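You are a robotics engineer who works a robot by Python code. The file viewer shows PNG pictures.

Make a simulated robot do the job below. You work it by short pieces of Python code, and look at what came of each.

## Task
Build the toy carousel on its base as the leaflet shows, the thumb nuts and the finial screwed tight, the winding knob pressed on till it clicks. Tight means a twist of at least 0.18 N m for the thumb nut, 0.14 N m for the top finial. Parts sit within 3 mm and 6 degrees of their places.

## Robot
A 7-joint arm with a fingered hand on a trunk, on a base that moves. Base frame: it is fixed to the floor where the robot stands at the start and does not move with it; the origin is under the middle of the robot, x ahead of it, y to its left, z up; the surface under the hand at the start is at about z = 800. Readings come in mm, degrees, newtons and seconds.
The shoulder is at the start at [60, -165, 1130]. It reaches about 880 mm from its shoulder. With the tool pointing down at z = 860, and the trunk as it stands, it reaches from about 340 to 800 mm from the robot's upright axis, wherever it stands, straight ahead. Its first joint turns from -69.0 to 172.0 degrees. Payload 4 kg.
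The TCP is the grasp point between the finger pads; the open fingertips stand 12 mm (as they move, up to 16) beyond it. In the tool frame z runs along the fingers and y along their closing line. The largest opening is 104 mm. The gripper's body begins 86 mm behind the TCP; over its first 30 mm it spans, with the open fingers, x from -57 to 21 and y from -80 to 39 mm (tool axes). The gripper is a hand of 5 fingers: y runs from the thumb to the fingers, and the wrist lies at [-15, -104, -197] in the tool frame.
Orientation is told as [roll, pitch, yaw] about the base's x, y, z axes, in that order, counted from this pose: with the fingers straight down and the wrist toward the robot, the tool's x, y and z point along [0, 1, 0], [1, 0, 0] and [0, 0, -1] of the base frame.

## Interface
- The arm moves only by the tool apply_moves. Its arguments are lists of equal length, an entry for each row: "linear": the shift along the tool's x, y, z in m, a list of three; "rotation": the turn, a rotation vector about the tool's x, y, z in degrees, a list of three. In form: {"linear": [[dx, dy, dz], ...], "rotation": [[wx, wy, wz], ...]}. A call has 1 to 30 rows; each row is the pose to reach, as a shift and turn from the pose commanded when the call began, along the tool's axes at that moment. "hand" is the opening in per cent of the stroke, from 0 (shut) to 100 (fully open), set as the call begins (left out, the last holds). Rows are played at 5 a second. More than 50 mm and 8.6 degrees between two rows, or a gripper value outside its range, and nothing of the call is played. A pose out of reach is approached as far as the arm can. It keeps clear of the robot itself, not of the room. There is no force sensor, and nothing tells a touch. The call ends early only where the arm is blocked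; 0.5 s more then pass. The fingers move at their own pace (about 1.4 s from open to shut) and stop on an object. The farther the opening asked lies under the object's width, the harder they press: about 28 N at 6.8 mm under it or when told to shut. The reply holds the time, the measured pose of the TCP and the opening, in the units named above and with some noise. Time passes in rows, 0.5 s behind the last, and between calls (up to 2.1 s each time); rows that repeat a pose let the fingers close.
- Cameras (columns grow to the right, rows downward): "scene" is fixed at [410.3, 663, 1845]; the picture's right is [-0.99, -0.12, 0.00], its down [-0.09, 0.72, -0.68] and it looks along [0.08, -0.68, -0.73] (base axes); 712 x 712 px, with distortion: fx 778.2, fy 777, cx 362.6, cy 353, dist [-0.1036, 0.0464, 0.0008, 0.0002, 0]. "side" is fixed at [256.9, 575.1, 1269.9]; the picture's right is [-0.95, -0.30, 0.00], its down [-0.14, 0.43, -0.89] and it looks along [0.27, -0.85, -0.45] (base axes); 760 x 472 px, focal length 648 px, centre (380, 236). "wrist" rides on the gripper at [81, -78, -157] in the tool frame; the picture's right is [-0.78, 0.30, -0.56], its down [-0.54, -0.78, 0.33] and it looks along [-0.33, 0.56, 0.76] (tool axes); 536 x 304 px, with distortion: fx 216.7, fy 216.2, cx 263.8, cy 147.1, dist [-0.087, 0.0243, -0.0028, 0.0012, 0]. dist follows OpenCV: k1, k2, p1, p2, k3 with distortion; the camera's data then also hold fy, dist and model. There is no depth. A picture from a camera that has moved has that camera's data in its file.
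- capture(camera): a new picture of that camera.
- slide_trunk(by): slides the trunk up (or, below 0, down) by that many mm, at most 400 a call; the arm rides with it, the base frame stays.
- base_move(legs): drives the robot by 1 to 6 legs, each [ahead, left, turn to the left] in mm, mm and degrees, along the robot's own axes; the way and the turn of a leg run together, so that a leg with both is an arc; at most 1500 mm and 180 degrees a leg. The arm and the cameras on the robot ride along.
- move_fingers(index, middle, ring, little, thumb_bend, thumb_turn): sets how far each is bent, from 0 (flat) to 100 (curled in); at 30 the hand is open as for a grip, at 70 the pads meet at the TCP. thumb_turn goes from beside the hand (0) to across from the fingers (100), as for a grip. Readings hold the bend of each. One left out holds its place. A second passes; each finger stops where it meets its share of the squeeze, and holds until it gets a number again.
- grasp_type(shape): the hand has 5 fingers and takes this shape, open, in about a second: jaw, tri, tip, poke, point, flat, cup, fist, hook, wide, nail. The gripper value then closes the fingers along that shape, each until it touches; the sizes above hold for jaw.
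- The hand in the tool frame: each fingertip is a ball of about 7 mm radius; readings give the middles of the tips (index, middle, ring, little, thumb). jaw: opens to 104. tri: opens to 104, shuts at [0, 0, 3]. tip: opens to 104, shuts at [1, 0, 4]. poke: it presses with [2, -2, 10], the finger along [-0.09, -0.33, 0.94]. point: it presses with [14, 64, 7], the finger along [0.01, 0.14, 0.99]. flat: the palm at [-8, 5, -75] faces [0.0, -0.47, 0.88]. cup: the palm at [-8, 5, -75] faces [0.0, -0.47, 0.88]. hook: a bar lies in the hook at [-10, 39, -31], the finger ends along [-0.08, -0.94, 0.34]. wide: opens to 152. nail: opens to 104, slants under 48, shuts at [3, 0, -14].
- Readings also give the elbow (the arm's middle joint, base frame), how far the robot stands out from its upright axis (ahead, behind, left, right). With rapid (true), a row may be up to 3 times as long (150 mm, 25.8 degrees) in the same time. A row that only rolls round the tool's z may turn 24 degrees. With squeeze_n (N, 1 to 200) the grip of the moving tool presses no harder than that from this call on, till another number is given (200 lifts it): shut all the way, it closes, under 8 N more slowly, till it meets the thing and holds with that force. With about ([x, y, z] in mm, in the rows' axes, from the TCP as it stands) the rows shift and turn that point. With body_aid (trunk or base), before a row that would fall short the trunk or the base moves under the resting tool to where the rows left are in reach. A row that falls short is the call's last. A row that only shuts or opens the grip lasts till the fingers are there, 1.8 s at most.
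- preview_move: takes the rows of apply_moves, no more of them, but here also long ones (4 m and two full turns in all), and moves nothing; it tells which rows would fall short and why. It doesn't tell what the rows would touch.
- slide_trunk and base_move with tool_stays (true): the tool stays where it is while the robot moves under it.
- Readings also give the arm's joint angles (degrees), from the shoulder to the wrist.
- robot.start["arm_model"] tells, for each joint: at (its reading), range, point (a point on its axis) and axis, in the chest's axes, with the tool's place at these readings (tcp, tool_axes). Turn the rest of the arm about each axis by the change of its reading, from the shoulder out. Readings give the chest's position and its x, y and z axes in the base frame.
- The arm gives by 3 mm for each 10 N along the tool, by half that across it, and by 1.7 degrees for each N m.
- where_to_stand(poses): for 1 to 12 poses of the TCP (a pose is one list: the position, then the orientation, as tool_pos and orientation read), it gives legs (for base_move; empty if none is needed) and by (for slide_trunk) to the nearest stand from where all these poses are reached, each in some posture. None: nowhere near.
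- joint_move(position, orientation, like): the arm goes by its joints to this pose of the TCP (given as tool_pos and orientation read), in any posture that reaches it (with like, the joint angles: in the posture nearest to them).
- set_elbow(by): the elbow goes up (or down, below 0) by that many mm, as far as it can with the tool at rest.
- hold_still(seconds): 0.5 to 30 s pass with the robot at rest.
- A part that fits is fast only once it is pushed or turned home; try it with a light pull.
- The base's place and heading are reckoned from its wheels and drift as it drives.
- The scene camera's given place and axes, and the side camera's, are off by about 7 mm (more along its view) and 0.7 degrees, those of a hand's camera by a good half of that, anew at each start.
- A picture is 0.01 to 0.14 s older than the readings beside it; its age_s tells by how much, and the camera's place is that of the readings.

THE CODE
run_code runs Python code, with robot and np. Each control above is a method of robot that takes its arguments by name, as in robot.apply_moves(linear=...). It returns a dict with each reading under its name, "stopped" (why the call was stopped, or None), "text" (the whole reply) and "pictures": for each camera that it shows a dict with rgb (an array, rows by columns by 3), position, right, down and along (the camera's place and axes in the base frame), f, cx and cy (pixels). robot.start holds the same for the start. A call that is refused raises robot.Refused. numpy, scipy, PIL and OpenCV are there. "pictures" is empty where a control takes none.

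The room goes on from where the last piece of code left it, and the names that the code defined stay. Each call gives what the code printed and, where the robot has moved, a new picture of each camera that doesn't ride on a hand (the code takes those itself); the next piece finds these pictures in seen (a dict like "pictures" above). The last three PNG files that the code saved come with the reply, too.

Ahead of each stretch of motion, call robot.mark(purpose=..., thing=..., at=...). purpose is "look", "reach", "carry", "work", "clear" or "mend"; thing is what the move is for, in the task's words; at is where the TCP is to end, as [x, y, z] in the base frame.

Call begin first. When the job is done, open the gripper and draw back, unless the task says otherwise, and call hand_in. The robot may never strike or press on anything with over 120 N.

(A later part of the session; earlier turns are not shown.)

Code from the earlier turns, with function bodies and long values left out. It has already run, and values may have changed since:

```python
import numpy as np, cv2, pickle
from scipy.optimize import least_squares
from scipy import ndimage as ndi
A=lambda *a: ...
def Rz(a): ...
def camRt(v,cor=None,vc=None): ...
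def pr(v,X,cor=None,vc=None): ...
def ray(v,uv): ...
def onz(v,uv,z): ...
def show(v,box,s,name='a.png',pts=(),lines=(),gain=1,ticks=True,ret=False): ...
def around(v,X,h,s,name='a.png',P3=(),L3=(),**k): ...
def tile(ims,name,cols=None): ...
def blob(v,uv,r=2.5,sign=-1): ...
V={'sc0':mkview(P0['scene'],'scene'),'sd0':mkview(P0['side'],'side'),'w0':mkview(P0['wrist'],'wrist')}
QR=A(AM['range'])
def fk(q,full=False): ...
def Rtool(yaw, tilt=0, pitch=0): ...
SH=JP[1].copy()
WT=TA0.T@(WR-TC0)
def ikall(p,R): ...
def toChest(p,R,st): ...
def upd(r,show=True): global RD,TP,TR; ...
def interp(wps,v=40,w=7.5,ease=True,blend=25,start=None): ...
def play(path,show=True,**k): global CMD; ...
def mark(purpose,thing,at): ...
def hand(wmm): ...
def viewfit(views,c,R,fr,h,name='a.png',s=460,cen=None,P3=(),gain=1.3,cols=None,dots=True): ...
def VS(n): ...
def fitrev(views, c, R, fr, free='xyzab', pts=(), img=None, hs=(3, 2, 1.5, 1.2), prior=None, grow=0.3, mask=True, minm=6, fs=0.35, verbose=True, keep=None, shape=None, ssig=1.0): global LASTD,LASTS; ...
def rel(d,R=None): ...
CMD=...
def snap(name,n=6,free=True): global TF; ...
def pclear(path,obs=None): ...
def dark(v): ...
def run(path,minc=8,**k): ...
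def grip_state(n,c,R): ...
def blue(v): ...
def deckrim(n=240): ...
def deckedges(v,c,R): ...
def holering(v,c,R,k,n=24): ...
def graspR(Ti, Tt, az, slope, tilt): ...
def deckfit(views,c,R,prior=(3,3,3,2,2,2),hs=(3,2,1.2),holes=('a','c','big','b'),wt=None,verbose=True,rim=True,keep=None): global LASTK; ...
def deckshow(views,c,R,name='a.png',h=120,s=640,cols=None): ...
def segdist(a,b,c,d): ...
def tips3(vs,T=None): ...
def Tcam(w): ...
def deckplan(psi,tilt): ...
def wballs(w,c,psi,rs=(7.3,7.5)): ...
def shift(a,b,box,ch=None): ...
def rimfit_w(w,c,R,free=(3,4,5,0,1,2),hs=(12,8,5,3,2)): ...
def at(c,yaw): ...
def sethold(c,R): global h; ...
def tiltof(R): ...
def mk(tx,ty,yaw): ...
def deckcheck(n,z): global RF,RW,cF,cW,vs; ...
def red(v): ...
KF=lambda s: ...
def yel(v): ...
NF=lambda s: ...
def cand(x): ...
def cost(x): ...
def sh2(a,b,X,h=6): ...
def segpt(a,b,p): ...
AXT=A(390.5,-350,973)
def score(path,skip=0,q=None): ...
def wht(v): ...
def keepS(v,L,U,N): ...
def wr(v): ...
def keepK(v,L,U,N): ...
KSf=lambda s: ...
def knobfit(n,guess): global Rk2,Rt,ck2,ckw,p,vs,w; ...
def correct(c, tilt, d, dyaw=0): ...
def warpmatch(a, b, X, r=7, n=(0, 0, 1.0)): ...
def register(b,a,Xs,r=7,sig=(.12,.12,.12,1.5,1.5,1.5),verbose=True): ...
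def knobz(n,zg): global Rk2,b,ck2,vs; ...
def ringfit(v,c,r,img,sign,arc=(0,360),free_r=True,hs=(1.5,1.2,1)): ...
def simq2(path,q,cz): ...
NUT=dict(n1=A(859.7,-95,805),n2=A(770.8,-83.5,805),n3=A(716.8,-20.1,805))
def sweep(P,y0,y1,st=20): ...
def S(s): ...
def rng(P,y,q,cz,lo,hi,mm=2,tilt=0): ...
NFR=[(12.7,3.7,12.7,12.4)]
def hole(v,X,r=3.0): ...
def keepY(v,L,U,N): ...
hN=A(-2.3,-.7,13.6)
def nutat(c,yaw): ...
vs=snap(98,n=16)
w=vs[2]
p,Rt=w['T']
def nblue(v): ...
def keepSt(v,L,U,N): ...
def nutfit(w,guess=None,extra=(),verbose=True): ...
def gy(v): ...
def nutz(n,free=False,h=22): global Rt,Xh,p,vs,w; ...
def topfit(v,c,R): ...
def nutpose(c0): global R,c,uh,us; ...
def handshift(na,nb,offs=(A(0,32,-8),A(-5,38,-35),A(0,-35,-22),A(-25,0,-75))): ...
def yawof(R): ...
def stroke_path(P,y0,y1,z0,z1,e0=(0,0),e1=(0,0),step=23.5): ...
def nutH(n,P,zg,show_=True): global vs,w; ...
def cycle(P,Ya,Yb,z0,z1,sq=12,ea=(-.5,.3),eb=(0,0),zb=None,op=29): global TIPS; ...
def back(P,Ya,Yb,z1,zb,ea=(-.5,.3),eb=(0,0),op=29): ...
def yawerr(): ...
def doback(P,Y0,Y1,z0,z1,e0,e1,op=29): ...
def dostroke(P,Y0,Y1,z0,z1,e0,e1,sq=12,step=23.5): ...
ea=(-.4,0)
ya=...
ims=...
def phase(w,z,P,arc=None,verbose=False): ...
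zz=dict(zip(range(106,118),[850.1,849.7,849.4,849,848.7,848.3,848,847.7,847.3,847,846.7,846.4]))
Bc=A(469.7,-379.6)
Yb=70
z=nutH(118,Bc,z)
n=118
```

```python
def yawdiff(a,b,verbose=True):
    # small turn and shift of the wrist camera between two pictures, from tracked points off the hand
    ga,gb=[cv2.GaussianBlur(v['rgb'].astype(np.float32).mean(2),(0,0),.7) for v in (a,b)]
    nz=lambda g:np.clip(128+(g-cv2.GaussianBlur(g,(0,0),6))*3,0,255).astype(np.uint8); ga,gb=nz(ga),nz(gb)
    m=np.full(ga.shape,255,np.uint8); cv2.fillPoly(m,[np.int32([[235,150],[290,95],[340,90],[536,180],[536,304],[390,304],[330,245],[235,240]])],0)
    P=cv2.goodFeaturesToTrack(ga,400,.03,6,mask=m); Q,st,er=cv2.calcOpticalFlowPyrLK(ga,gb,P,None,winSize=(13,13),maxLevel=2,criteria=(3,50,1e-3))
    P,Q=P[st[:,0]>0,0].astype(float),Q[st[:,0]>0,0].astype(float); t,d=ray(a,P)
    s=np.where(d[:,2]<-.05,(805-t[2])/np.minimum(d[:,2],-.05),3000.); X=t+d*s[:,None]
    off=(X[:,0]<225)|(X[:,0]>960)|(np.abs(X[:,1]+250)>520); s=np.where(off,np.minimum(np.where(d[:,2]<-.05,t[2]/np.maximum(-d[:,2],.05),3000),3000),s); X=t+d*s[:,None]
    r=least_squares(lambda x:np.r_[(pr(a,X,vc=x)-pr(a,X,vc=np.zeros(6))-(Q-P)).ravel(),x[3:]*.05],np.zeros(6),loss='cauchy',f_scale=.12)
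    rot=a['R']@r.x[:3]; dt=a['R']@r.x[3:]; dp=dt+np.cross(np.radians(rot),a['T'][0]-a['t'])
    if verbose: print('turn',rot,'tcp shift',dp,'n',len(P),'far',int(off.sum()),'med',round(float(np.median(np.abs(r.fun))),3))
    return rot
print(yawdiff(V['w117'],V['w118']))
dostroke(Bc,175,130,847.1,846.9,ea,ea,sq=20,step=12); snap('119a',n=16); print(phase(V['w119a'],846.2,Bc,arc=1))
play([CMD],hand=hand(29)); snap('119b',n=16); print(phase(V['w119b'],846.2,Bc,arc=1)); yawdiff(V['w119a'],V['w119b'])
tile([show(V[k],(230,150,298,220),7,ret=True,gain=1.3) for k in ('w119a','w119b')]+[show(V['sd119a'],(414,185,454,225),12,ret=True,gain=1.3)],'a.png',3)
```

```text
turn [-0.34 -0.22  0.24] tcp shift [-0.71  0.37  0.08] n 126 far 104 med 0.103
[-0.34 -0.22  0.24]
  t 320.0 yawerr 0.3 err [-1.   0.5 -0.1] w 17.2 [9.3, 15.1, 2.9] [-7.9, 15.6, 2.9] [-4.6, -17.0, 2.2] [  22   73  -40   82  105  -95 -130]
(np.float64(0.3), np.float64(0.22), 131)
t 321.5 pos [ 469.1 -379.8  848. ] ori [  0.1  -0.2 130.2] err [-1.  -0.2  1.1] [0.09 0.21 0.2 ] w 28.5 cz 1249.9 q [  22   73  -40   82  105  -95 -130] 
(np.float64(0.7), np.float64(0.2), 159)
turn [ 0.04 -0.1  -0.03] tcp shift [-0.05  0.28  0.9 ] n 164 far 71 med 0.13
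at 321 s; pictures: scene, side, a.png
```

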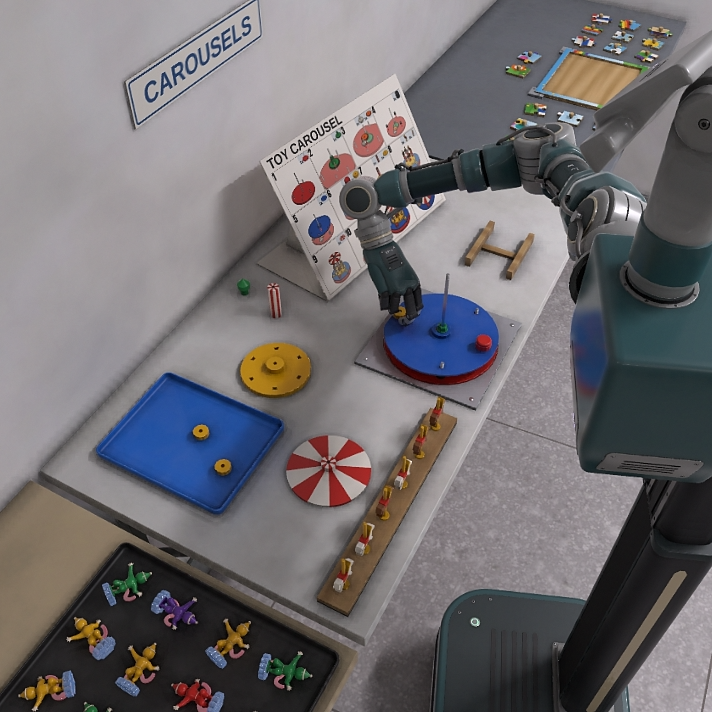

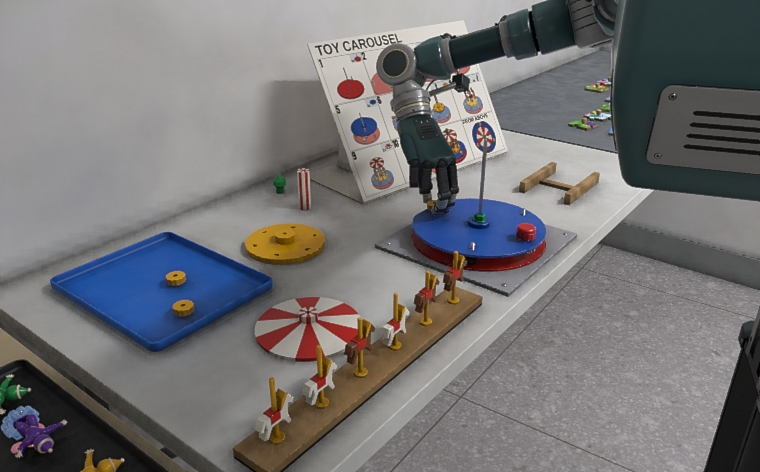

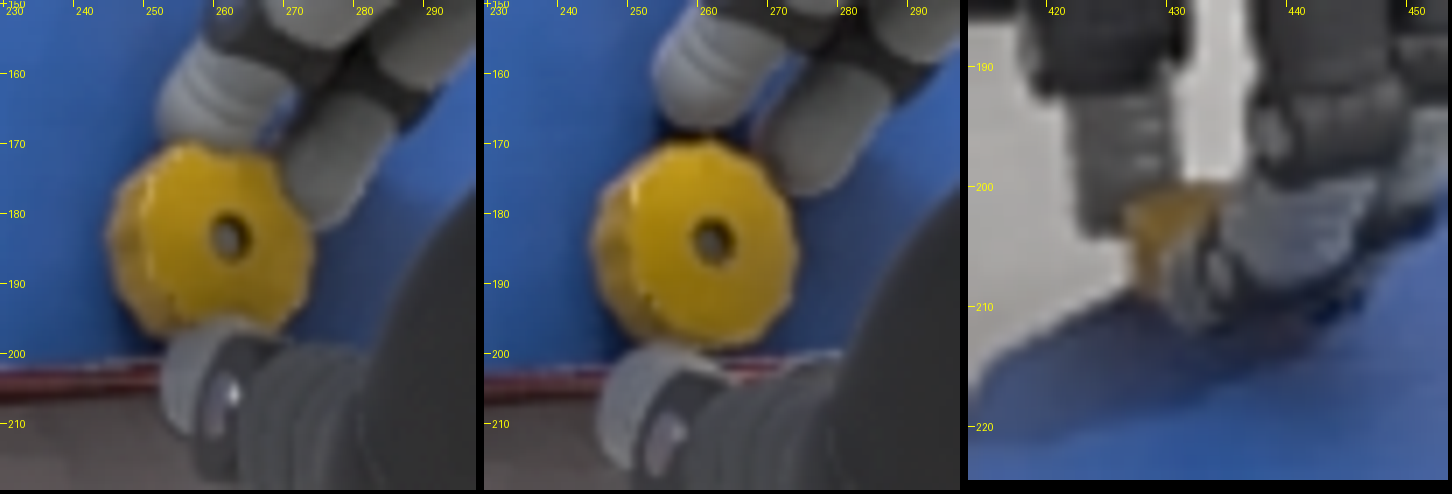

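```python
ref=V['w114a']
for n in range(109,118): print(n,end=' '); yawdiff(ref,V['w%da'%n])
dostroke(Bc,130,54,846.7,846.6,ea,(0,0),sq=24,step=19); snap('120a',n=16); print(phase(V['w120a'],846.2,Bc,arc=1)); yawdiff(ref,V['w120a'])
play([CMD],hand=hand(36)); snap('120b',n=16); print(phase(V['w120b'],846.2,Bc,arc=1)); yawdiff(ref,V['w120b']); yawdiff(V['w120a'],V['w120b'])
tile([show(V[k],(230,150,298,220),7,ret=True,gain=1.3) for k in ('w120a','w120b')]+[show(V['sd120a'],(414,185,454,225),12,ret=True,gain=1.3)],'a.png',3)
```

```text
109 turn [ 0.09 -0.22  0.16] tcp shift [0.93 0.19 0.24] n 82 far 3 med 0.165
110 turn [0.14 0.08 0.12] tcp shift [ 0.79 -0.53  0.52] n 82 far 3 med 0.2
111 turn [-0.16 -0.15  0.01] tcp shift [ 0.89 -0.22 -0.63] n 82 far 3 med 0.262
112 turn [-0.09 -0.15  0.09] tcp shift [ 0.41 -0.29  0.36] n 82 far 3 med 0.115
113 turn [ 0.03 -0.02  0.14] tcp shift [ 0.92 -0.7   0.42] n 82 far 3 med 0.174
114 turn [0. 0. 0.] tcp shift [0. 0. 0.] n 82 far 3 med 0.0
115 turn [-0.11 -0.06  0.29] tcp shift [ 0.61 -1.05 -0.51] n 82 far 3 med 0.31
116 turn [0.19 0.33 0.12] tcp shift [-0.08 -1.08 -0.72] n 82 far 3 med 0.388
117 turn [-0.02 -0.21  0.01] tcp shift [-0.81 -1.12  0.07] n 82 far 3 med 0.224
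  t 324.1 yawerr -0.3 err [ 5.8 -2.   1.3] w 7.9 [7.5, 9.1, 1.7] [-10.1, 5.5, 2.4] [-7.8, 0.8, -3.0] [   1   98  -48   98  153  -31 -101]
(np.float64(29.3), np.float64(0.23), 106)
turn [-0.55 -0.93 -0.23] tcp shift [ 6.61 -1.59  1.74] n 75 far 3 med 1.705
t 325.4 pos [ 470.3 -380.3  846.3] ori [ 0.   0.1 53.9] err [ 0.6 -0.7 -0.3] [-0.08  0.06 -0.1 ] w 36.6 cz 1252.1 q [   1   97  -48   98  153  -32 -101] 
(np.float64(0.7), np.float64(0.14), 170)
turn [-0.22 -0.38  0.04] tcp shift [-0.71  0.49 -0.3 ] n 82 far 3 med 0.203
turn [0.26 0.42 0.18] tcp shift [-7.61  2.44 -2.36] n 67 far 2 med 0.538
at 325 s; pictures: scene, side, a.png
```

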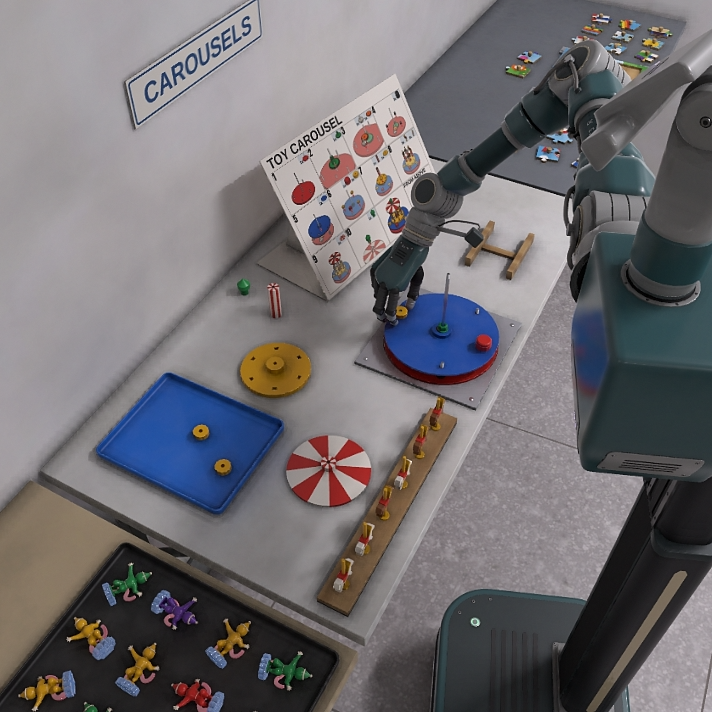

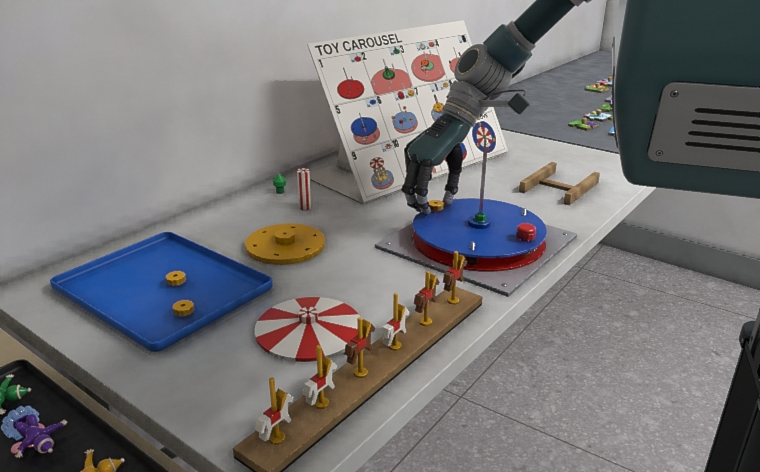

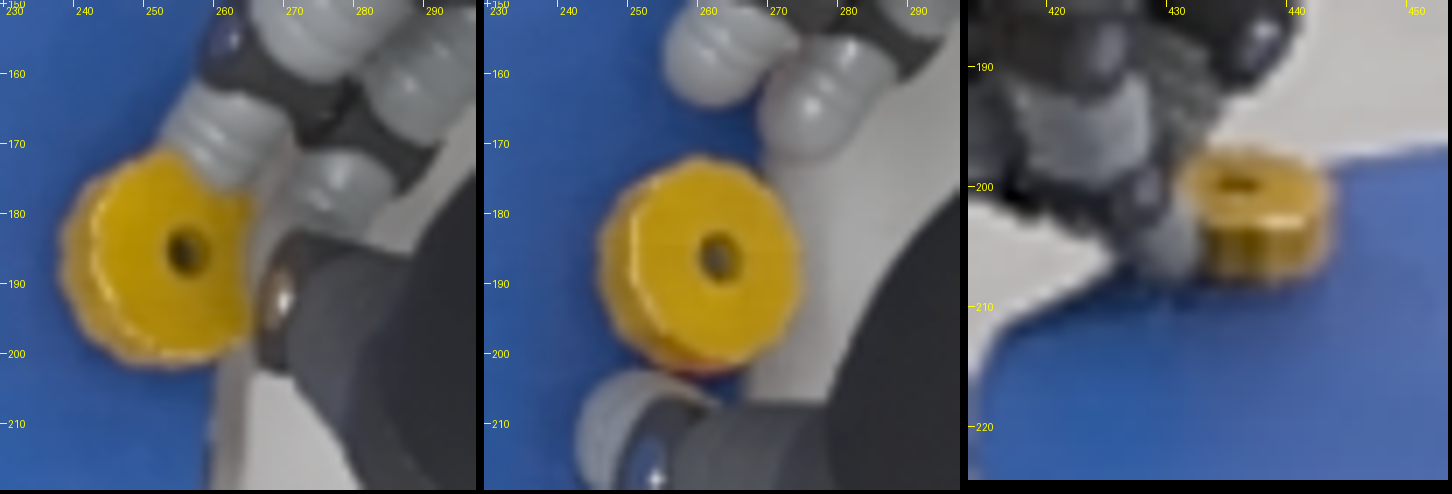

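```python
vs=VS('120b')
for n in ('94','118','119b','120a','120b'): print(n,end=' '); deckfit(VS(n)[:2],A(390,-350,833),Rz(160),holes=(),prior=(4,4,4,4,4,4),hs=(4,3,2,1.2))
tile([show(V[k],(370,170,590,300),3.5,ret=True,gain=1.3) for k in ('sd94','sd120b')]+[show(V[k],(350,270,530,410),4.2,ret=True,gain=1.3) for k in ('sc94','sc120b')],'a.png',2)
tile([show(V[k],(60,0,400,304),2.2,ret=True,gain=1.3) for k in ('w114a','w120b')],'b.png',2)
```

```text
94 deck [ 390.86 -350.82  833.01] tilt [-0.6  -0.74] yaw 162.01 sd [0.26 0.73 0.52 0.24 0.21 1.07] g [0.33 0.   0.34 0.  ] [('si', 'rim', 140, 0.17), ('sc', 'rim', 105, 0.09)]
118 deck [ 389.16 -349.52  832.81] tilt [-0.49 -0.38] yaw 157.95 sd [0.27 0.72 0.54 0.23 0.23 1.75] g [0.11 0.   0.17 0.  ] [('si', 'rim', 131, 0.06), ('sc', 'rim', 112, 0.05)]
119b deck [ 389.33 -349.52  832.64] tilt [-0.34 -0.39] yaw 156.77 sd [0.3  0.72 0.56 0.24 0.26 2.28] g [0.13 0.   0.2  0.  ] [('si', 'rim', 132, 0.06), ('sc', 'rim', 116, 0.05)]
120a deck [ 387.91 -350.57  834.74] tilt [-1.46  0.15] yaw 157.58 sd [0.26 0.67 0.5  0.22 0.21 1.55] g [0.04 0.   0.11 0.  ] [('si', 'rim', 145, 0.07), ('sc', 'rim', 132, 0.06)]
120b deck [ 388.7  -350.17  832.62] tilt [-0.33 -0.37] yaw 161.41 sd [0.28 0.71 0.54 0.24 0.24 1.62] g [0.14 0.   0.19 0.  ] [('si', 'rim', 128, 0.07), ('sc', 'rim', 124, 0.04)]
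at 325 s; pictures: a.png, b.png
```

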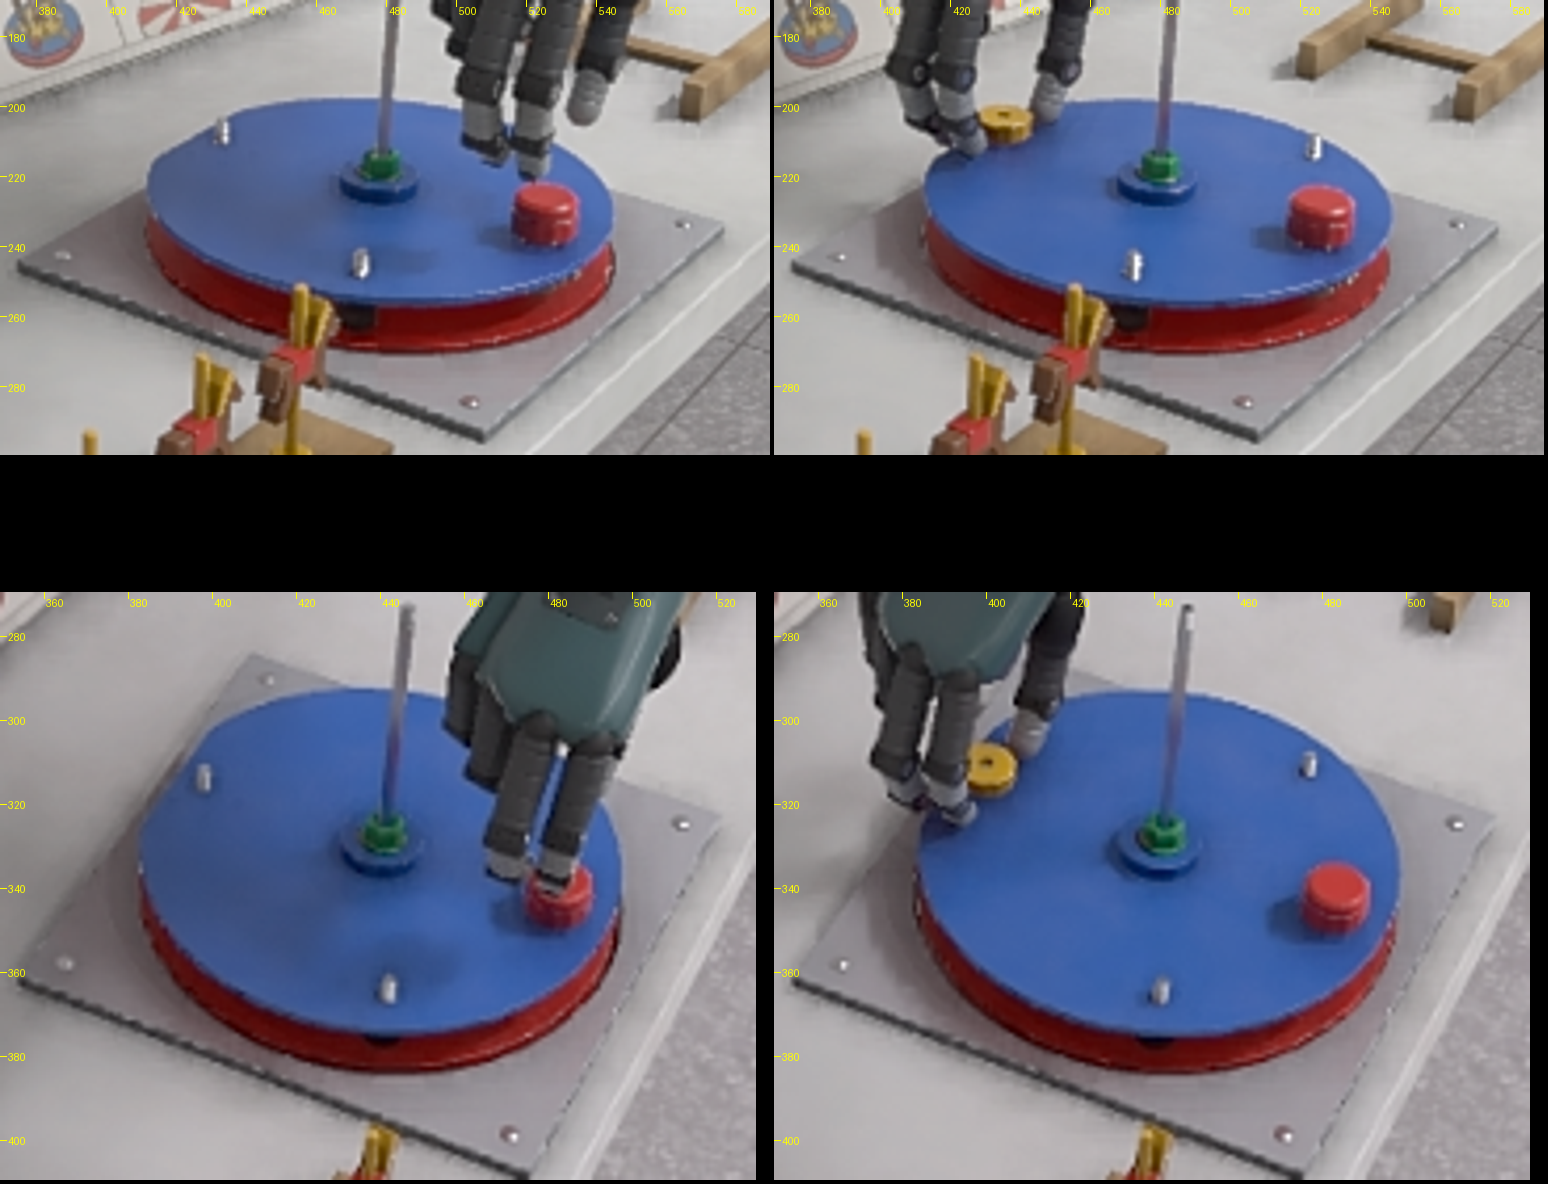

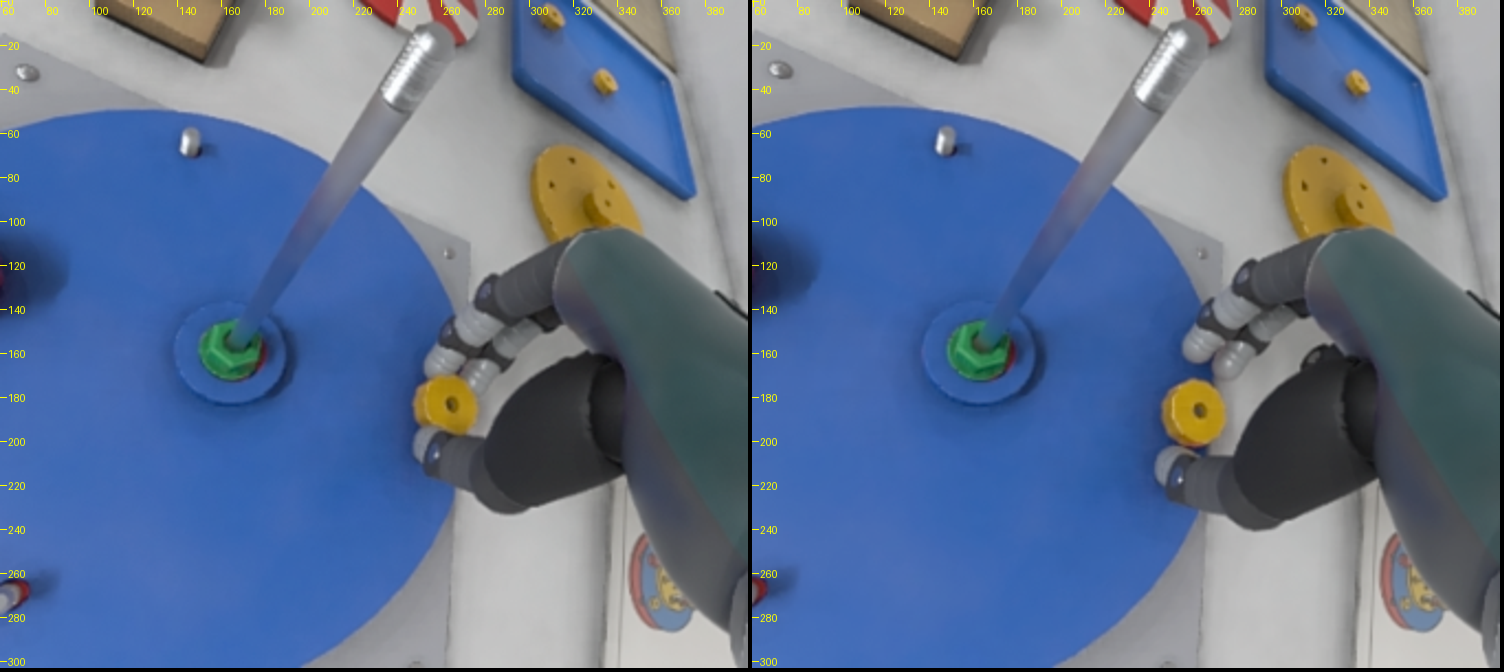

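```python
def sweepinfo(P,ym,q,cz,hi,lo,tilt=0,pitch=0):
    up=[(P,Rtool(a,tilt,pitch)) for a in np.arange(ym,hi+.1,8)]; dn=[(P,Rtool(a,tilt,pitch)) for a in np.arange(ym,lo-.1,-8)]
    r=simq2(up,q,cz)[::-1]+simq2(dn,q,cz); path=up[::-1]+dn
    Q=A([x[0] for x in r]); El=A([x[2] for x in r]); sh=A(RD['chest position']); sh[2]=cz; sh=sh+SH
    fa=min(min(segpt(el,p+R@WT,AXT),segpt(el,sh,AXT)) for el,(p,R) in zip(El,path))
    return dict(e=round(max(x[1] for x in r),1),M=np.round(np.minimum(Q-QR[:,0],QR[:,1]-Q).min(0)).astype(int).tolist(),q6=round(np.abs(Q[:,5]).min()),dq=round(np.abs(np.diff(Q,axis=0)).max()),fa=round(fa),qa=np.round(Q[0]).astype(int).tolist(),qb=np.round(Q[-1]).astype(int).tolist(),ela=np.round(El[0]).astype(int).tolist(),elb=np.round(El[-1]).astype(int).tolist())
P=A(328,-410,847); print([(y,pclear([(P,Rtool(y))])['axle']) for y in range(-90,181,10)])
for cz in (1251,1400):
    q,m,el=ikall(*toChest(P,Rtool(54),(130,40,0,cz)))
    for sw in range(-100,-19,8):
        i=(sw+180)//4
        if m[3,i]>0: print(cz,sw,sweepinfo(P,54,q[3,i],cz,150,-50))
```

```text
[(-90, 13), (-80, 17), (-70, 26), (-60, 38), (-50, 51), (-40, 65), (-30, 63), (-20, 57), (-10, 51), (0, 45), (10, 41), (20, 37), (30, 36), (40, 35), (50, 37), (60, 31), (70, 25), (80, 20), (90, 18), (100, 18), (110, 22), (120, 27), (130, 34), (140, 34), (150, 27), (160, 20), (170, 13), (180, 7)]
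1251 -92 {'e': np.float64(0.0), 'M': [0, 33, 97, 12, 55, 25, 23], 'q6': 43, 'dq': 12, 'fa': 127, 'qa': [-61, 80, 29, 101, 99, -90, -149], 'qb': [-45, 10, 45, 132, 20, -67, 28], 'ela': [153, -464, 1212], 'elb': [-37, -202, 1004]}
1251 -84 {'e': np.float64(0.0), 'M': [4, 31, 97, 12, 60, 21, 24], 'q6': 48, 'dq': 11, 'fa': 127, 'qa': [-52, 77, 23, 101, 96, -94, -148], 'qb': [-43, 8, 46, 132, 20, -68, 25], 'ela': [142, -460, 1193], 'elb': [-30, -190, 995]}
1251 -76 {'e': np.float64(0.0), 'M': [11, 27, 95, 12, 64, 15, 24], 'q6': 57, 'dq': 10, 'fa': 127, 'qa': [-45, 72, 21, 101, 92, -100, -148], 'qb': [-37, 4, 49, 132, 20, -70, 18], 'ela': [130, -452, 1168], 'elb': [-9, -163, 973]}
1251 -68 {'e': np.float64(0.0), 'M': [18, 22, 92, 12, 69, 10, 24], 'q6': 64, 'dq': 8, 'fa': 126, 'qa': [-39, 67, 21, 101, 87, -105, -148], 'qb': [-32, -1, 53, 132, 19, -73, 10], 'ela': [120, -443, 1141], 'elb': [18, -137, 955]}
1251 -60 {'e': np.float64(0.0), 'M': [25, 18, 89, 12, 73, 4, 24], 'q6': 71, 'dq': 8, 'fa': 125, 'qa': [-35, 62, 21, 101, 83, -111, -148], 'qb': [-26, -5, 57, 132, 18, -75, 3], 'ela': [114, -432, 1116], 'elb': [48, -113, 939]}
1251 -52 {'e': np.float64(0.0), 'M': [31, 14, 85, 12, 78, 0, 23], 'q6': 77, 'dq': 8, 'fa': 123, 'qa': [-32, 59, 22, 101, 80, -115, -149], 'qb': [-19, -9, 61, 132, 17, -78, -5], 'ela': [111, -421, 1097], 'elb': [82, -92, 928]}
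1251 -44 {'e': np.float64(0.0), 'M': [34, 11, 80, 12, 80, 0, 23], 'q6': 80, 'dq': 8, 'fa': 123, 'qa': [-32, 59, 22, 101, 80, -115, -149], 'qb': [-13, -12, 66, 132, 16, -80, -12], 'ela': [111, -421, 1097], 'elb': [119, -74, 921]}
1251 -36 {'e': np.float64(0.0), 'M': [34, 9, 75, 12, 80, 0, 23], 'q6': 82, 'dq': 7, 'fa': 123, 'qa': [-32, 59, 22, 101, 80, -115, -149], 'qb': [-6, -14, 72, 132, 14, -82, -20], 'ela': [111, -422, 1097], 'elb': [157, -60, 918]}
1400 -100 {'e': np.float64(0.0), 'M': [6, 23, 107, 36, 54, 26, 15], 'q6': 12, 'dq': 32, 'fa': 127, 'qa': [-12, 62, -20, 78, 81, -89, -157], 'qb': [-34, 0, 40, 108, 12, -46, 16], 'ela': [169, -424, 1235], 'elb': [8, -138, 1109]}
1400 -92 {'e': np.float64(0.0), 'M': [12, 21, 105, 36, 61, 24, 15], 'q6': 23, 'dq': 17, 'fa': 127, 'qa': [-14, 60, -16, 78, 79, -91, -157], 'qb': [-33, -2, 42, 108, 12, -46, 13], 'ela': [164, -419, 1226], 'elb': [15, -129, 1105]}
1400 -84 {'e': np.float64(0.0), 'M': [18, 18, 101, 36, 67, 22, 14], 'q6': 34, 'dq': 12, 'fa': 127, 'qa': [-15, 58, -12, 78, 76, -93, -158], 'qb': [-29, -5, 46, 108, 14, -47, 6], 'ela': [158, -413, 1217], 'elb': [32, -110, 1096]}
1400 -76 {'e': np.float64(0.0), 'M': [23, 15, 97, 36, 73, 19, 13], 'q6': 42, 'dq': 10, 'fa': 127, 'qa': [-16, 56, -8, 78, 73, -96, -159], 'qb': [-26, -8, 50, 108, 15, -48, -1], 'ela': [153, -406, 1207], 'elb': [51, -91, 1089]}
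1400 -68 {'e': np.float64(0.0), 'M': [28, 11, 92, 36, 79, 17, 12], 'q6': 48, 'dq': 9, 'fa': 127, 'qa': [-16, 53, -4, 78, 69, -98, -160], 'qb': [-21, -12, 55, 108, 16, -50, -8], 'ela': [148, -397, 1195], 'elb': [74, -74, 1082]}
1400 -60 {'e': np.float64(0.0), 'M': [33, 8, 87, 36, 85, 14, 11], 'q6': 52, 'dq': 8, 'fa': 126, 'qa': [-16, 50, 0, 79, 66, -101, -161], 'qb': [-17, -15, 60, 108, 16, -52, -15], 'ela': [144, -387, 1184], 'elb': [100, -58, 1077]}
1400 -52 {'e': np.float64(0.0), 'M': [38, 6, 81, 36, 90, 11, 10], 'q6': 53, 'dq': 7, 'fa': 125, 'qa': [-16, 47, 3, 79, 62, -104, -162], 'qb': [-12, -17, 66, 108, 17, -53, -22], 'ela': [141, -376, 1172], 'elb': [128, -45, 1074]}
1400 -44 {'e': np.float64(0.0), 'M': [43, 4, 75, 36, 96, 8, 8], 'q6': 55, 'dq': 7, 'fa': 123, 'qa': [-16, 44, 7, 79, 57, -107, -164], 'qb': [-6, -19, 72, 108, 17, -55, -29], 'ela': [139, -364, 1159], 'elb': [157, -34, 1073]}
1400 -36 {'e': np.float64(0.0), 'M': [47, 3, 68, 36, 102, 5, 6], 'q6': 57, 'dq': 6, 'fa': 121, 'qa': [-15, 41, 11, 79, 52, -110, -166], 'qb': [0, -20, 79, 108, 17, -57, -36], 'ela': [139, -350, 1147], 'elb': [189, -26, 1074]}
1400 -28 {'e': np.float64(0.0), 'M': [52, 2, 61, 36, 109, 2, 3], 'q6': 58, 'dq': 6, 'fa': 118, 'qa': [-14, 37, 15, 79, 47, -113, -169], 'qb': [6, -21, 86, 108, 17, -58, -43], 'ela': [140, -336, 1135], 'elb': [222, -22, 1078]}
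1400 -20 {'e': np.float64(0.0), 'M': [53, 2, 54, 36, 116, 0, 2], 'q6': 60, 'dq': 5, 'fa': 117, 'qa': [-13, 35, 17, 79, 44, -114, -170], 'qb': [13, -21, 93, 108, 16, -60, -50], 'ela': [141, -328, 1128], 'elb': [256, -21, 1083]}
at 325 s; pictures: none, as the robot has not moved
```

```python
def swivel(q):
    ps=fk(q,True)[2]; W=ps[5]; u=(W-SH)/np.linalg.norm(W-SH); dn=A(0,0,-1.); dn=dn-(dn@u)*u; dn/=np.linalg.norm(dn); e=ps[3]-SH
    return round(float(np.degrees(np.arctan2(e@np.cross(u,dn),e@dn))))
def sc2(path,q,cz):
    r=simq2(path,q,cz); Q=A([x[0] for x in r]); El=A([x[2] for x in r]); sh=A(RD['chest position']); sh[2]=cz; sh=sh+SH
    fa=min(min(segpt(el,p+R@WT,AXT),segpt(el,sh,AXT)) for el,(p,R) in zip(El,path))
    return Q[-1],dict(e=round(float(max(x[1] for x in r)),1),M=np.round(np.minimum(Q-QR[:,0],QR[:,1]-Q).min(0)).astype(int).tolist(),dq=round(np.abs(np.diff(Q,axis=0)).max()),fa=round(fa),n=len(path),q=np.round(Q[-1]).astype(int).tolist(),sw=swivel(Q[-1]),**pclear(path))
q0=A(RD['joint angles']); st0=(CMD[0]+A(0,0,148),CMD[1]); C_=A(326.5,-409.5,843)
for nk in ('n2','n3'):
  for yt in (0,20,40,60):
    N=NUT[nk]; p1=interp([(N+A(-30,-25,85),Rtool(yt)),(N+A(0,0,52),Rtool(yt)),(N+A(0,0,14),Rtool(yt))],start=st0,v=45)
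    q1,s=sc2(p1,q0,1400); print(nk,yt,s)
    for via in ([(A(600,-260,930),Rtool(80)),(A(460,-440,925),Rtool(125)),(A(370,-445,905),Rtool(145))],[(A(560,-200,1000),Rtool(70)),(A(370,-370,1010),Rtool(130))],[(A(450,-230,930),Rtool(60)),(A(310,-310,915),Rtool(100))]):
        p2=interp([(N+A(-10,-8,55),Rtool(yt))]+via+[(C_+A(0,0,50),Rtool(150)),(C_+A(0,0,10),Rtool(150))],start=p1[-1],v=45,w=8)
        q2,s=sc2(p2,q1,1400); print('    ',s, sweepinfo(A(*C_[:2],847),150,q2,1400,150,-50)['M'])
q,m,el=ikall(*toChest(A(*C_[:2],847),Rtool(54),(130,40,0,1400))); print(swivel(A(sweepinfo(A(*C_[:2],847),54,q[3,27],1400,150,-50)['qa'])))
```

```text
n2 0 {'e': 0.0, 'M': [64, 37, 104, 43, 20, 63, 82], 'dq': 26, 'fa': 178, 'n': 12, 'q': [34, 14, -43, 50, 13, -39, 34], 'sw': -43, 'leaf': 180, 'axle': 75, 'horse': 217}
     {'e': 0.0, 'M': [75, 40, 90, 55, 55, 24, 16], 'dq': 15, 'fa': 130, 'n': 23, 'q': [9, 74, -57, 80, 98, -74, -156], 'sw': -121, 'leaf': 128, 'axle': 27, 'horse': 209} [2, 65, 90, 36, 0, 41, 15]
     {'e': 0.0, 'M': [73, 40, 93, 41, 45, 39, 16], 'dq': 12, 'fa': 130, 'n': 23, 'q': [7, 74, -54, 80, 98, -75, -156], 'sw': -120, 'leaf': 205, 'axle': 23, 'horse': 164} [2, 66, 92, 36, 0, 40, 15]
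     {'e': 0.0, 'M': [64, 40, 88, 33, 31, 40, 16], 'dq': 23, 'fa': 130, 'n': 22, 'q': [8, 74, -55, 80, 98, -75, -156], 'sw': -120, 'leaf': 205, 'axle': 22, 'horse': 81} [2, 65, 92, 36, 0, 40, 15]
n2 20 {'e': 0.0, 'M': [64, 41, 98, 44, 21, 71, 82], 'dq': 22, 'fa': 186, 'n': 12, 'q': [38, 18, -49, 46, 43, -31, -2], 'sw': -52, 'leaf': 183, 'axle': 76, 'horse': 217}
     {'e': 0.0, 'M': [73, 44, 92, 52, 56, 24, 16], 'dq': 14, 'fa': 130, 'n': 20, 'q': [7, 74, -55, 80, 98, -75, -156], 'sw': -120, 'leaf': 128, 'axle': 27, 'horse': 209} [2, 66, 92, 36, 0, 40, 15]
     {'e': 0.0, 'M': [72, 44, 94, 41, 45, 39, 16], 'dq': 12, 'fa': 130, 'n': 20, 'q': [6, 73, -53, 80, 97, -76, -156], 'sw': -119, 'leaf': 205, 'axle': 22, 'horse': 165} [2, 66, 94, 36, 0, 40, 15]
     {'e': 0.0, 'M': [58, 44, 94, 34, 31, 38, 16], 'dq': 22, 'fa': 130, 'n': 22, 'q': [4, 73, -49, 80, 96, -76, -156], 'sw': -117, 'leaf': 205, 'axle': 22, 'horse': 81} [2, 67, 97, 36, 0, 39, 15]
n2 40 {'e': 0.0, 'M': [64, 39, 97, 32, 21, 71, 81], 'dq': 21, 'fa': 194, 'n': 12, 'q': [42, 16, -48, 34, 74, -35, -49], 'sw': -52, 'leaf': 185, 'axle': 76, 'horse': 221}
     {'e': 0.0, 'M': [70, 44, 96, 42, 58, 23, 16], 'dq': 12, 'fa': 130, 'n': 18, 'q': [5, 73, -51, 80, 96, -76, -156], 'sw': -118, 'leaf': 128, 'axle': 27, 'horse': 209} [2, 66, 96, 36, 0, 39, 15]
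     {'e': 0.0, 'M': [69, 43, 96, 41, 45, 39, 16], 'dq': 14, 'fa': 130, 'n': 20, 'q': [4, 73, -50, 80, 96, -76, -156], 'sw': -118, 'leaf': 205, 'axle': 23, 'horse': 164} [2, 67, 97, 36, 0, 39, 15]
     {'e': 0.0, 'M': [52, 44, 96, 34, 31, 37, 16], 'dq': 20, 'fa': 130, 'n': 22, 'q': [0, 72, -44, 80, 94, -78, -156], 'sw': -115, 'leaf': 205, 'axle': 22, 'horse': 81} [2, 68, 103, 36, 0, 37, 16]
n2 60 {'e': 17.2, 'M': [64, 34, 98, 18, 22, 63, 81], 'dq': 24, 'fa': 199, 'n': 12, 'q': [48, 11, -47, 20, 89, -48, -82], 'sw': -51, 'leaf': 187, 'axle': 77, 'horse': 223}
     {'e': 0.0, 'M': [70, 37, 96, 22, 58, 23, 16], 'dq': 19, 'fa': 130, 'n': 18, 'q': [5, 73, -51, 80, 97, -76, -156], 'sw': -118, 'leaf': 128, 'axle': 27, 'horse': 209} [2, 66, 96, 36, 0, 39, 15]
     {'e': 0.0, 'M': [69, 37, 96, 22, 45, 39, 16], 'dq': 23, 'fa': 130, 'n': 20, 'q': [4, 73, -50, 80, 96, -76, -156], 'sw': -118, 'leaf': 205, 'axle': 23, 'horse': 164} [2, 66, 97, 36, 0, 39, 15]
     {'e': 0.0, 'M': [50, 37, 96, 23, 30, 36, 16], 'dq': 23, 'fa': 130, 'n': 22, 'q': [-1, 71, -42, 80, 93, -79, -156], 'sw': -114, 'leaf': 205, 'axle': 22, 'horse': 81} [2, 69, 105, 36, 0, 36, 16]
n3 0 {'e': 0.0, 'M': [62, 35, 104, 37, 19, 55, 81], 'dq': 29, 'fa': 177, 'n': 13, 'q': [25, 12, -42, 64, 1, -47, 42], 'sw': -34, 'leaf': 193, 'axle': 71, 'horse': 162}
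     {'e': 0.0, 'M': [76, 37, 88, 58, 54, 25, 16], 'dq': 16, 'fa': 130, 'n': 23, 'q': [10, 74, -59, 80, 99, -74, -156], 'sw': -121, 'leaf': 128, 'axle': 27, 'horse': 169} [2, 65, 88, 36, 0, 41, 15]
     {'e': 0.0, 'M': [72, 37, 93, 41, 45, 39, 16], 'dq': 13, 'fa': 130, 'n': 23, 'q': [7, 73, -54, 80, 97, -75, -156], 'sw': -119, 'leaf': 205, 'axle': 23, 'horse': 164} [2, 66, 93, 36, 0, 40, 15]
     {'e': 0.0, 'M': [65, 37, 87, 33, 31, 40, 16], 'dq': 28, 'fa': 130, 'n': 22, 'q': [9, 74, -56, 80, 98, -75, -156], 'sw': -120, 'leaf': 205, 'axle': 22, 'horse': 82} [2, 65, 90, 36, 0, 41, 15]
n3 20 {'e': 0.0, 'M': [63, 40, 100, 40, 19, 65, 81], 'dq': 22, 'fa': 178, 'n': 13, 'q': [28, 17, -47, 63, 23, -39, 16], 'sw': -44, 'leaf': 195, 'axle': 71, 'horse': 151}
     {'e': 0.0, 'M': [75, 43, 89, 60, 55, 24, 16], 'dq': 16, 'fa': 130, 'n': 20, 'q': [10, 74, -58, 80, 99, -74, -156], 'sw': -121, 'leaf': 128, 'axle': 27, 'horse': 160} [2, 65, 89, 36, 0, 41, 15]
     {'e': 0.0, 'M': [72, 43, 93, 41, 45, 39, 16], 'dq': 13, 'fa': 130, 'n': 20, 'q': [7, 73, -54, 80, 97, -75, -156], 'sw': -119, 'leaf': 205, 'axle': 22, 'horse': 160} [2, 66, 93, 36, 0, 40, 15]
     {'e': 0.0, 'M': [61, 43, 91, 33, 31, 39, 16], 'dq': 22, 'fa': 130, 'n': 22, 'q': [6, 73, -52, 80, 97, -76, -156], 'sw': -119, 'leaf': 205, 'axle': 22, 'horse': 82} [2, 66, 95, 36, 0, 39, 15]
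n3 40 {'e': 0.0, 'M': [64, 42, 95, 43, 20, 70, 80], 'dq': 19, 'fa': 184, 'n': 13, 'q': [34, 19, -52, 57, 53, -35, -21], 'sw': -53, 'leaf': 196, 'axle': 72, 'horse': 153}
     {'e': 0.0, 'M': [72, 45, 94, 60, 57, 24, 16], 'dq': 13, 'fa': 130, 'n': 19, 'q': [6, 73, -53, 80, 97, -75, -156], 'sw': -119, 'leaf': 128, 'axle': 27, 'horse': 161} [2, 66, 93, 36, 0, 40, 15]
     {'e': 0.0, 'M': [69, 45, 95, 41, 45, 39, 16], 'dq': 12, 'fa': 130, 'n': 20, 'q': [4, 73, -50, 80, 96, -76, -156], 'sw': -118, 'leaf': 205, 'axle': 23, 'horse': 161} [2, 66, 97, 36, 0, 39, 15]
     {'e': 0.0, 'M': [53, 45, 95, 33, 31, 37, 16], 'dq': 21, 'fa': 130, 'n': 22, 'q': [1, 72, -45, 80, 94, -78, -156], 'sw': -115, 'leaf': 205, 'axle': 22, 'horse': 82} [2, 67, 102, 36, 0, 37, 16]
n3 60 {'e': 0.0, 'M': [64, 40, 95, 44, 20, 66, 80], 'dq': 19, 'fa': 190, 'n': 13, 'q': [38, 17, -51, 46, 76, -43, -59], 'sw': -53, 'leaf': 197, 'axle': 73, 'horse': 169}
     {'e': 0.0, 'M': [69, 44, 95, 52, 59, 23, 16], 'dq': 10, 'fa': 130, 'n': 19, 'q': [4, 73, -50, 80, 96, -76, -156], 'sw': -118, 'leaf': 128, 'axle': 27, 'horse': 176} [2, 66, 97, 36, 0, 39, 15]
     {'e': 0.0, 'M': [67, 44, 95, 41, 45, 38, 16], 'dq': 12, 'fa': 130, 'n': 20, 'q': [2, 72, -47, 80, 95, -77, -156], 'sw': -116, 'leaf': 205, 'axle': 23, 'horse': 164} [2, 67, 100, 36, 0, 38, 16]
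     {'e': 0.0, 'M': [48, 44, 95, 33, 30, 36, 16], 'dq': 21, 'fa': 130, 'n': 22, 'q': [-3, 71, -40, 80, 93, -79, -156], 'sw': -113, 'leaf': 205, 'axle': 22, 'horse': 82} [2, 70, 107, 36, 0, 36, 16]
-85
at 325 s; pictures: none, as the robot has not moved
```

```python
mark('clear','thumb nut',CMD[0]+A(0,0,148))
cz0=RD['chest position'][2]; r=robot.slide_trunk(by=148); CMD=(CMD[0]+A(0,0,148),CMD[1]); upd(r); print(r['text'][:600])
N=NUT['n2']; yt=30
path=interp([(N+A(-35,-30,88),Rtool(yt)),(N+A(0,0,66),Rtool(yt)),(N+A(0,0,50),Rtool(yt))],v=45)
print(S(score(path)))
mark('reach','thumb nut',N+A(0,0,13.7))
run(path)
vs=snap(121,n=12)
c,R=fitrev(vs,N,np.eye(3),NFR,free='xyz',img=yel,mask=False)
cw,R=fitrev(vs[2:],A(*c[:2],805),np.eye(3),NFR,free='xy',img=yel,mask=False)
viewfit(vs,cw,R,NFR,22,'a.png',s=400)
print(vs[2]['T'][0]-CMD[0],RD['fingertips'],phase(vs[2],817.6,cw))
```

```text
t 327.8 pos [ 469.4 -379.4  993.7] ori [ 0.   0.  53.9] err [-0.3  0.2 -0.9] [ 0.   0.  -0.1] w 36.4 cz 1401.5 q [   3   97  -50   98  152  -32 -100] 
t: 327.8
tool_pos: [469.4, -379.4, 993.7]
orientation: [0.0, 0.0, 53.9]
grip_width: 36.4
shape: tri
bend: [56.0, 56.0, 95.0, 96.0, 56.0, 100.0]
fingertips: [[9.5, 24.8, 4.5], [-7.2, 25.2, 3.9], [-24.5, -7.1, -55.6], [-36.1, -8.3, -62.0], [0.0, -26.2, 2.8]]
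joint angles: [3.3, 96.8, -50.3, 98.0, 152.1, -31.7, -100.2]
elbow: [200.4, -462.7, 1429.7]
trunk travel left (down, up): [-895.0, 15.0]
robot x, y, heading: [128.3, 40.3, 0.1]
stands out: [404.0, 240.0, 240.0, 577.0]
chest position: [130.6, 34.7, 1401.5]
chest axes: [[1.0, -0.0007, -0.001], [0.0007, 1.0, 0.0044], [0.001, -0.0044, 1.0]]
{'e': 0.05, 'm': 20.5, 'M': [68, 46, 95, 46, 21, 74, 81], 'ax': 76, 'horse': 222, 'leaf': 184, 'dq': 19, 'fa': 194, 'n': 12, 'q': [40, 23, -52, 52, 55, -36, -15], 'ez': 1408}
end q [ 40  23 -52  52  55 -36 -15] min margins [68 46 95 46 21 74 81] elbow-axle 203 elbow end [ 402.12 -243.   1163.15] err 0.0 {'leaf': 184, 'axle': 76, 'horse': 222}
t 330.7 pos [768.8 -84.5 856.2] ori [ 0.1  0.  30.2] err [-2.  -1.   1.2] [0.09 0.05 0.2 ] w 36.4 cz 1401.0 q [ 39  24 -52  54  55 -36 -13] 
fit c [770.66 -82.95 805.75] axis [0. 0.] g [-0.12 -0.07 -0.07] sd [0.16 0.17 0.24] n [82, 78, 80] med [0.33, 0.13, 0.51] 
fit c [771.91 -82.62 805.  ] axis [0. 0.] g [0.01] sd [0.13 0.12] n [80] med [0.12] 
[-0.51 -0.44  0.56] [[9.5, 24.8, 4.5], [-7.2, 25.2, 3.9], [-24.5, -7.1, -55.6], [-36.1, -8.3, -62.0], [0.0, -26.2, 2.8]] (np.float64(9.6), np.float64(0.13), 170)
at 331 s; pictures: scene, side, a.png
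```

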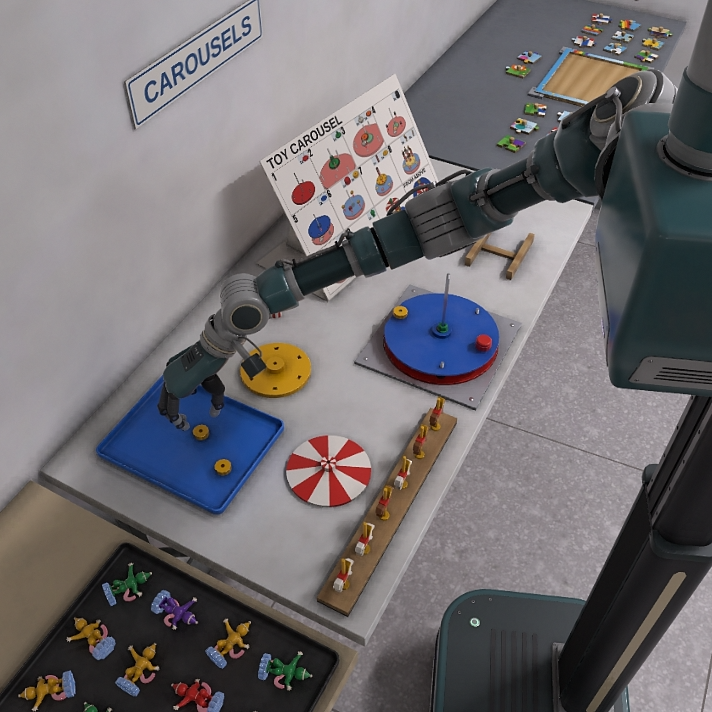

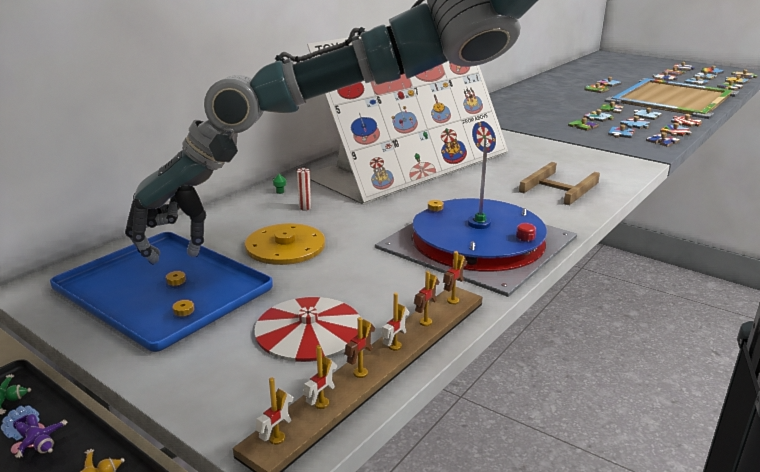

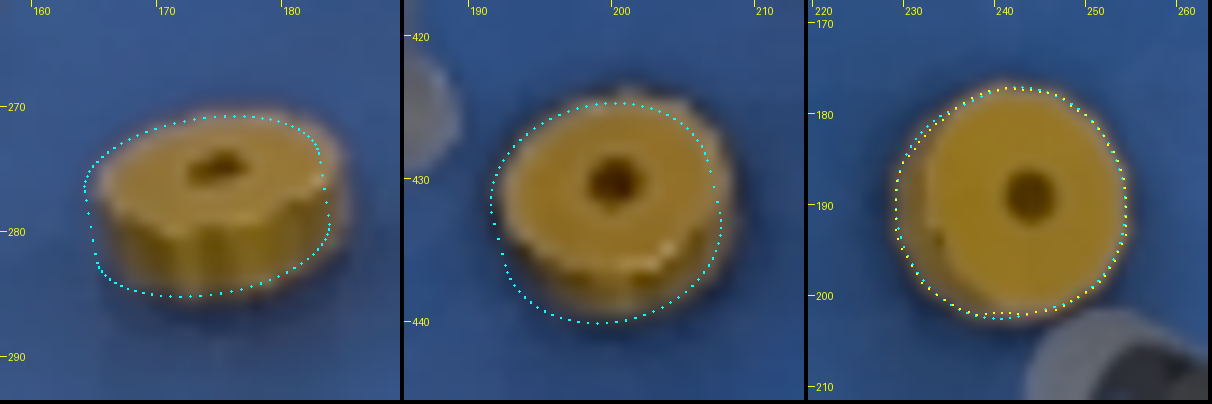

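```python
def grabnut(cw,yaw,n):
    global vs,w,p,Rt,hN
    e=vs[2]['T'][0]-CMD[0]; Rg=Rtool(yaw); G_=A(*cw[:2],818.6)-Rg@A(0,0,0)-A(e[0],e[1],0)
    play(interp([(G_+A(0,0,8),Rg),(G_,Rg)],v=16))
    play([CMD],hand=0,squeeze_n=12)
    vs=snap(n,n=12); print(RD['fingertips']); w=vs[2]; p,Rt=w['T']
    u=blob(w,blob(w,pr(w,cw+A(0,0,12.6)),6),4.3); X=onz(w,u,817.6); h_=Rt.T@(X-p); print('hole',u,X,h_,p-CMD[0]); hN=h_+A(0,0,12.9)
    return u
u0=grabnut(cw,23,122)
mark('carry','thumb nut',C_+A(0,0,20))
play([rel((0,0,4)),rel((0,0,12)),rel((-5,-4,28)),rel((-16,-12,50))])
vs=snap(123,n=12); w=vs[2]; p,Rt=w['T']; print(RD['fingertips'],blob(w,blob(w,u0,5),4.3))
tile([show(V[k],(230,150,298,220),7,ret=True,gain=1.3) for k in ('w122','w123')]+[around(vs[0],p,22,11,ret=True,gain=1.3)],'a.png',3)
```

```text
t 331.8 pos [773.4 -83.9 817.8] ori [-0.1 -0.2 23.2] err [ 0.98 -1.72 -0.8 ] [-0.01 -0.22  0.2 ] w 36.4 cz 1402.9 q [ 38  19 -51  46  48 -30  -7] 
t 333.5 pos [773.3 -84.1 817.8] ori [-0.1 -0.2 23.2] err [ 0.88 -1.92 -0.8 ] [-0.01 -0.22  0.2 ] w 17.9 cz 1402.9 q [ 38  19 -51  46  48 -30  -7] 
[[7.8, 14.7, 3.6], [-9.4, 15.2, 3.4], [-24.4, -6.6, -61.2], [-35.0, -8.0, -66.7], [0.2, -18.7, 3.3]]
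hole [263.46 183.85] [772.7  -82.59 817.6 ] [0.03 0.05 0.9 ] [ 0.24 -0.47 -0.1 ]
t 334.9 pos [754.7 -95.5 868. ] ori [-0.1  0.1 23.1] err [-1.72 -1.32 -0.6 ] [-0.13  0.05  0.1 ] w 17.9 cz 1402.9 q [ 35  27 -49  64  42 -39   3] 
[[7.8, 14.7, 3.6], [-9.4, 14.9, 4.4], [-25.5, -4.5, -65.3], [-36.0, -6.1, -69.5], [0.2, -18.7, 3.3]] [263.46 183.84]
at 335 s; pictures: scene, side, a.png
```

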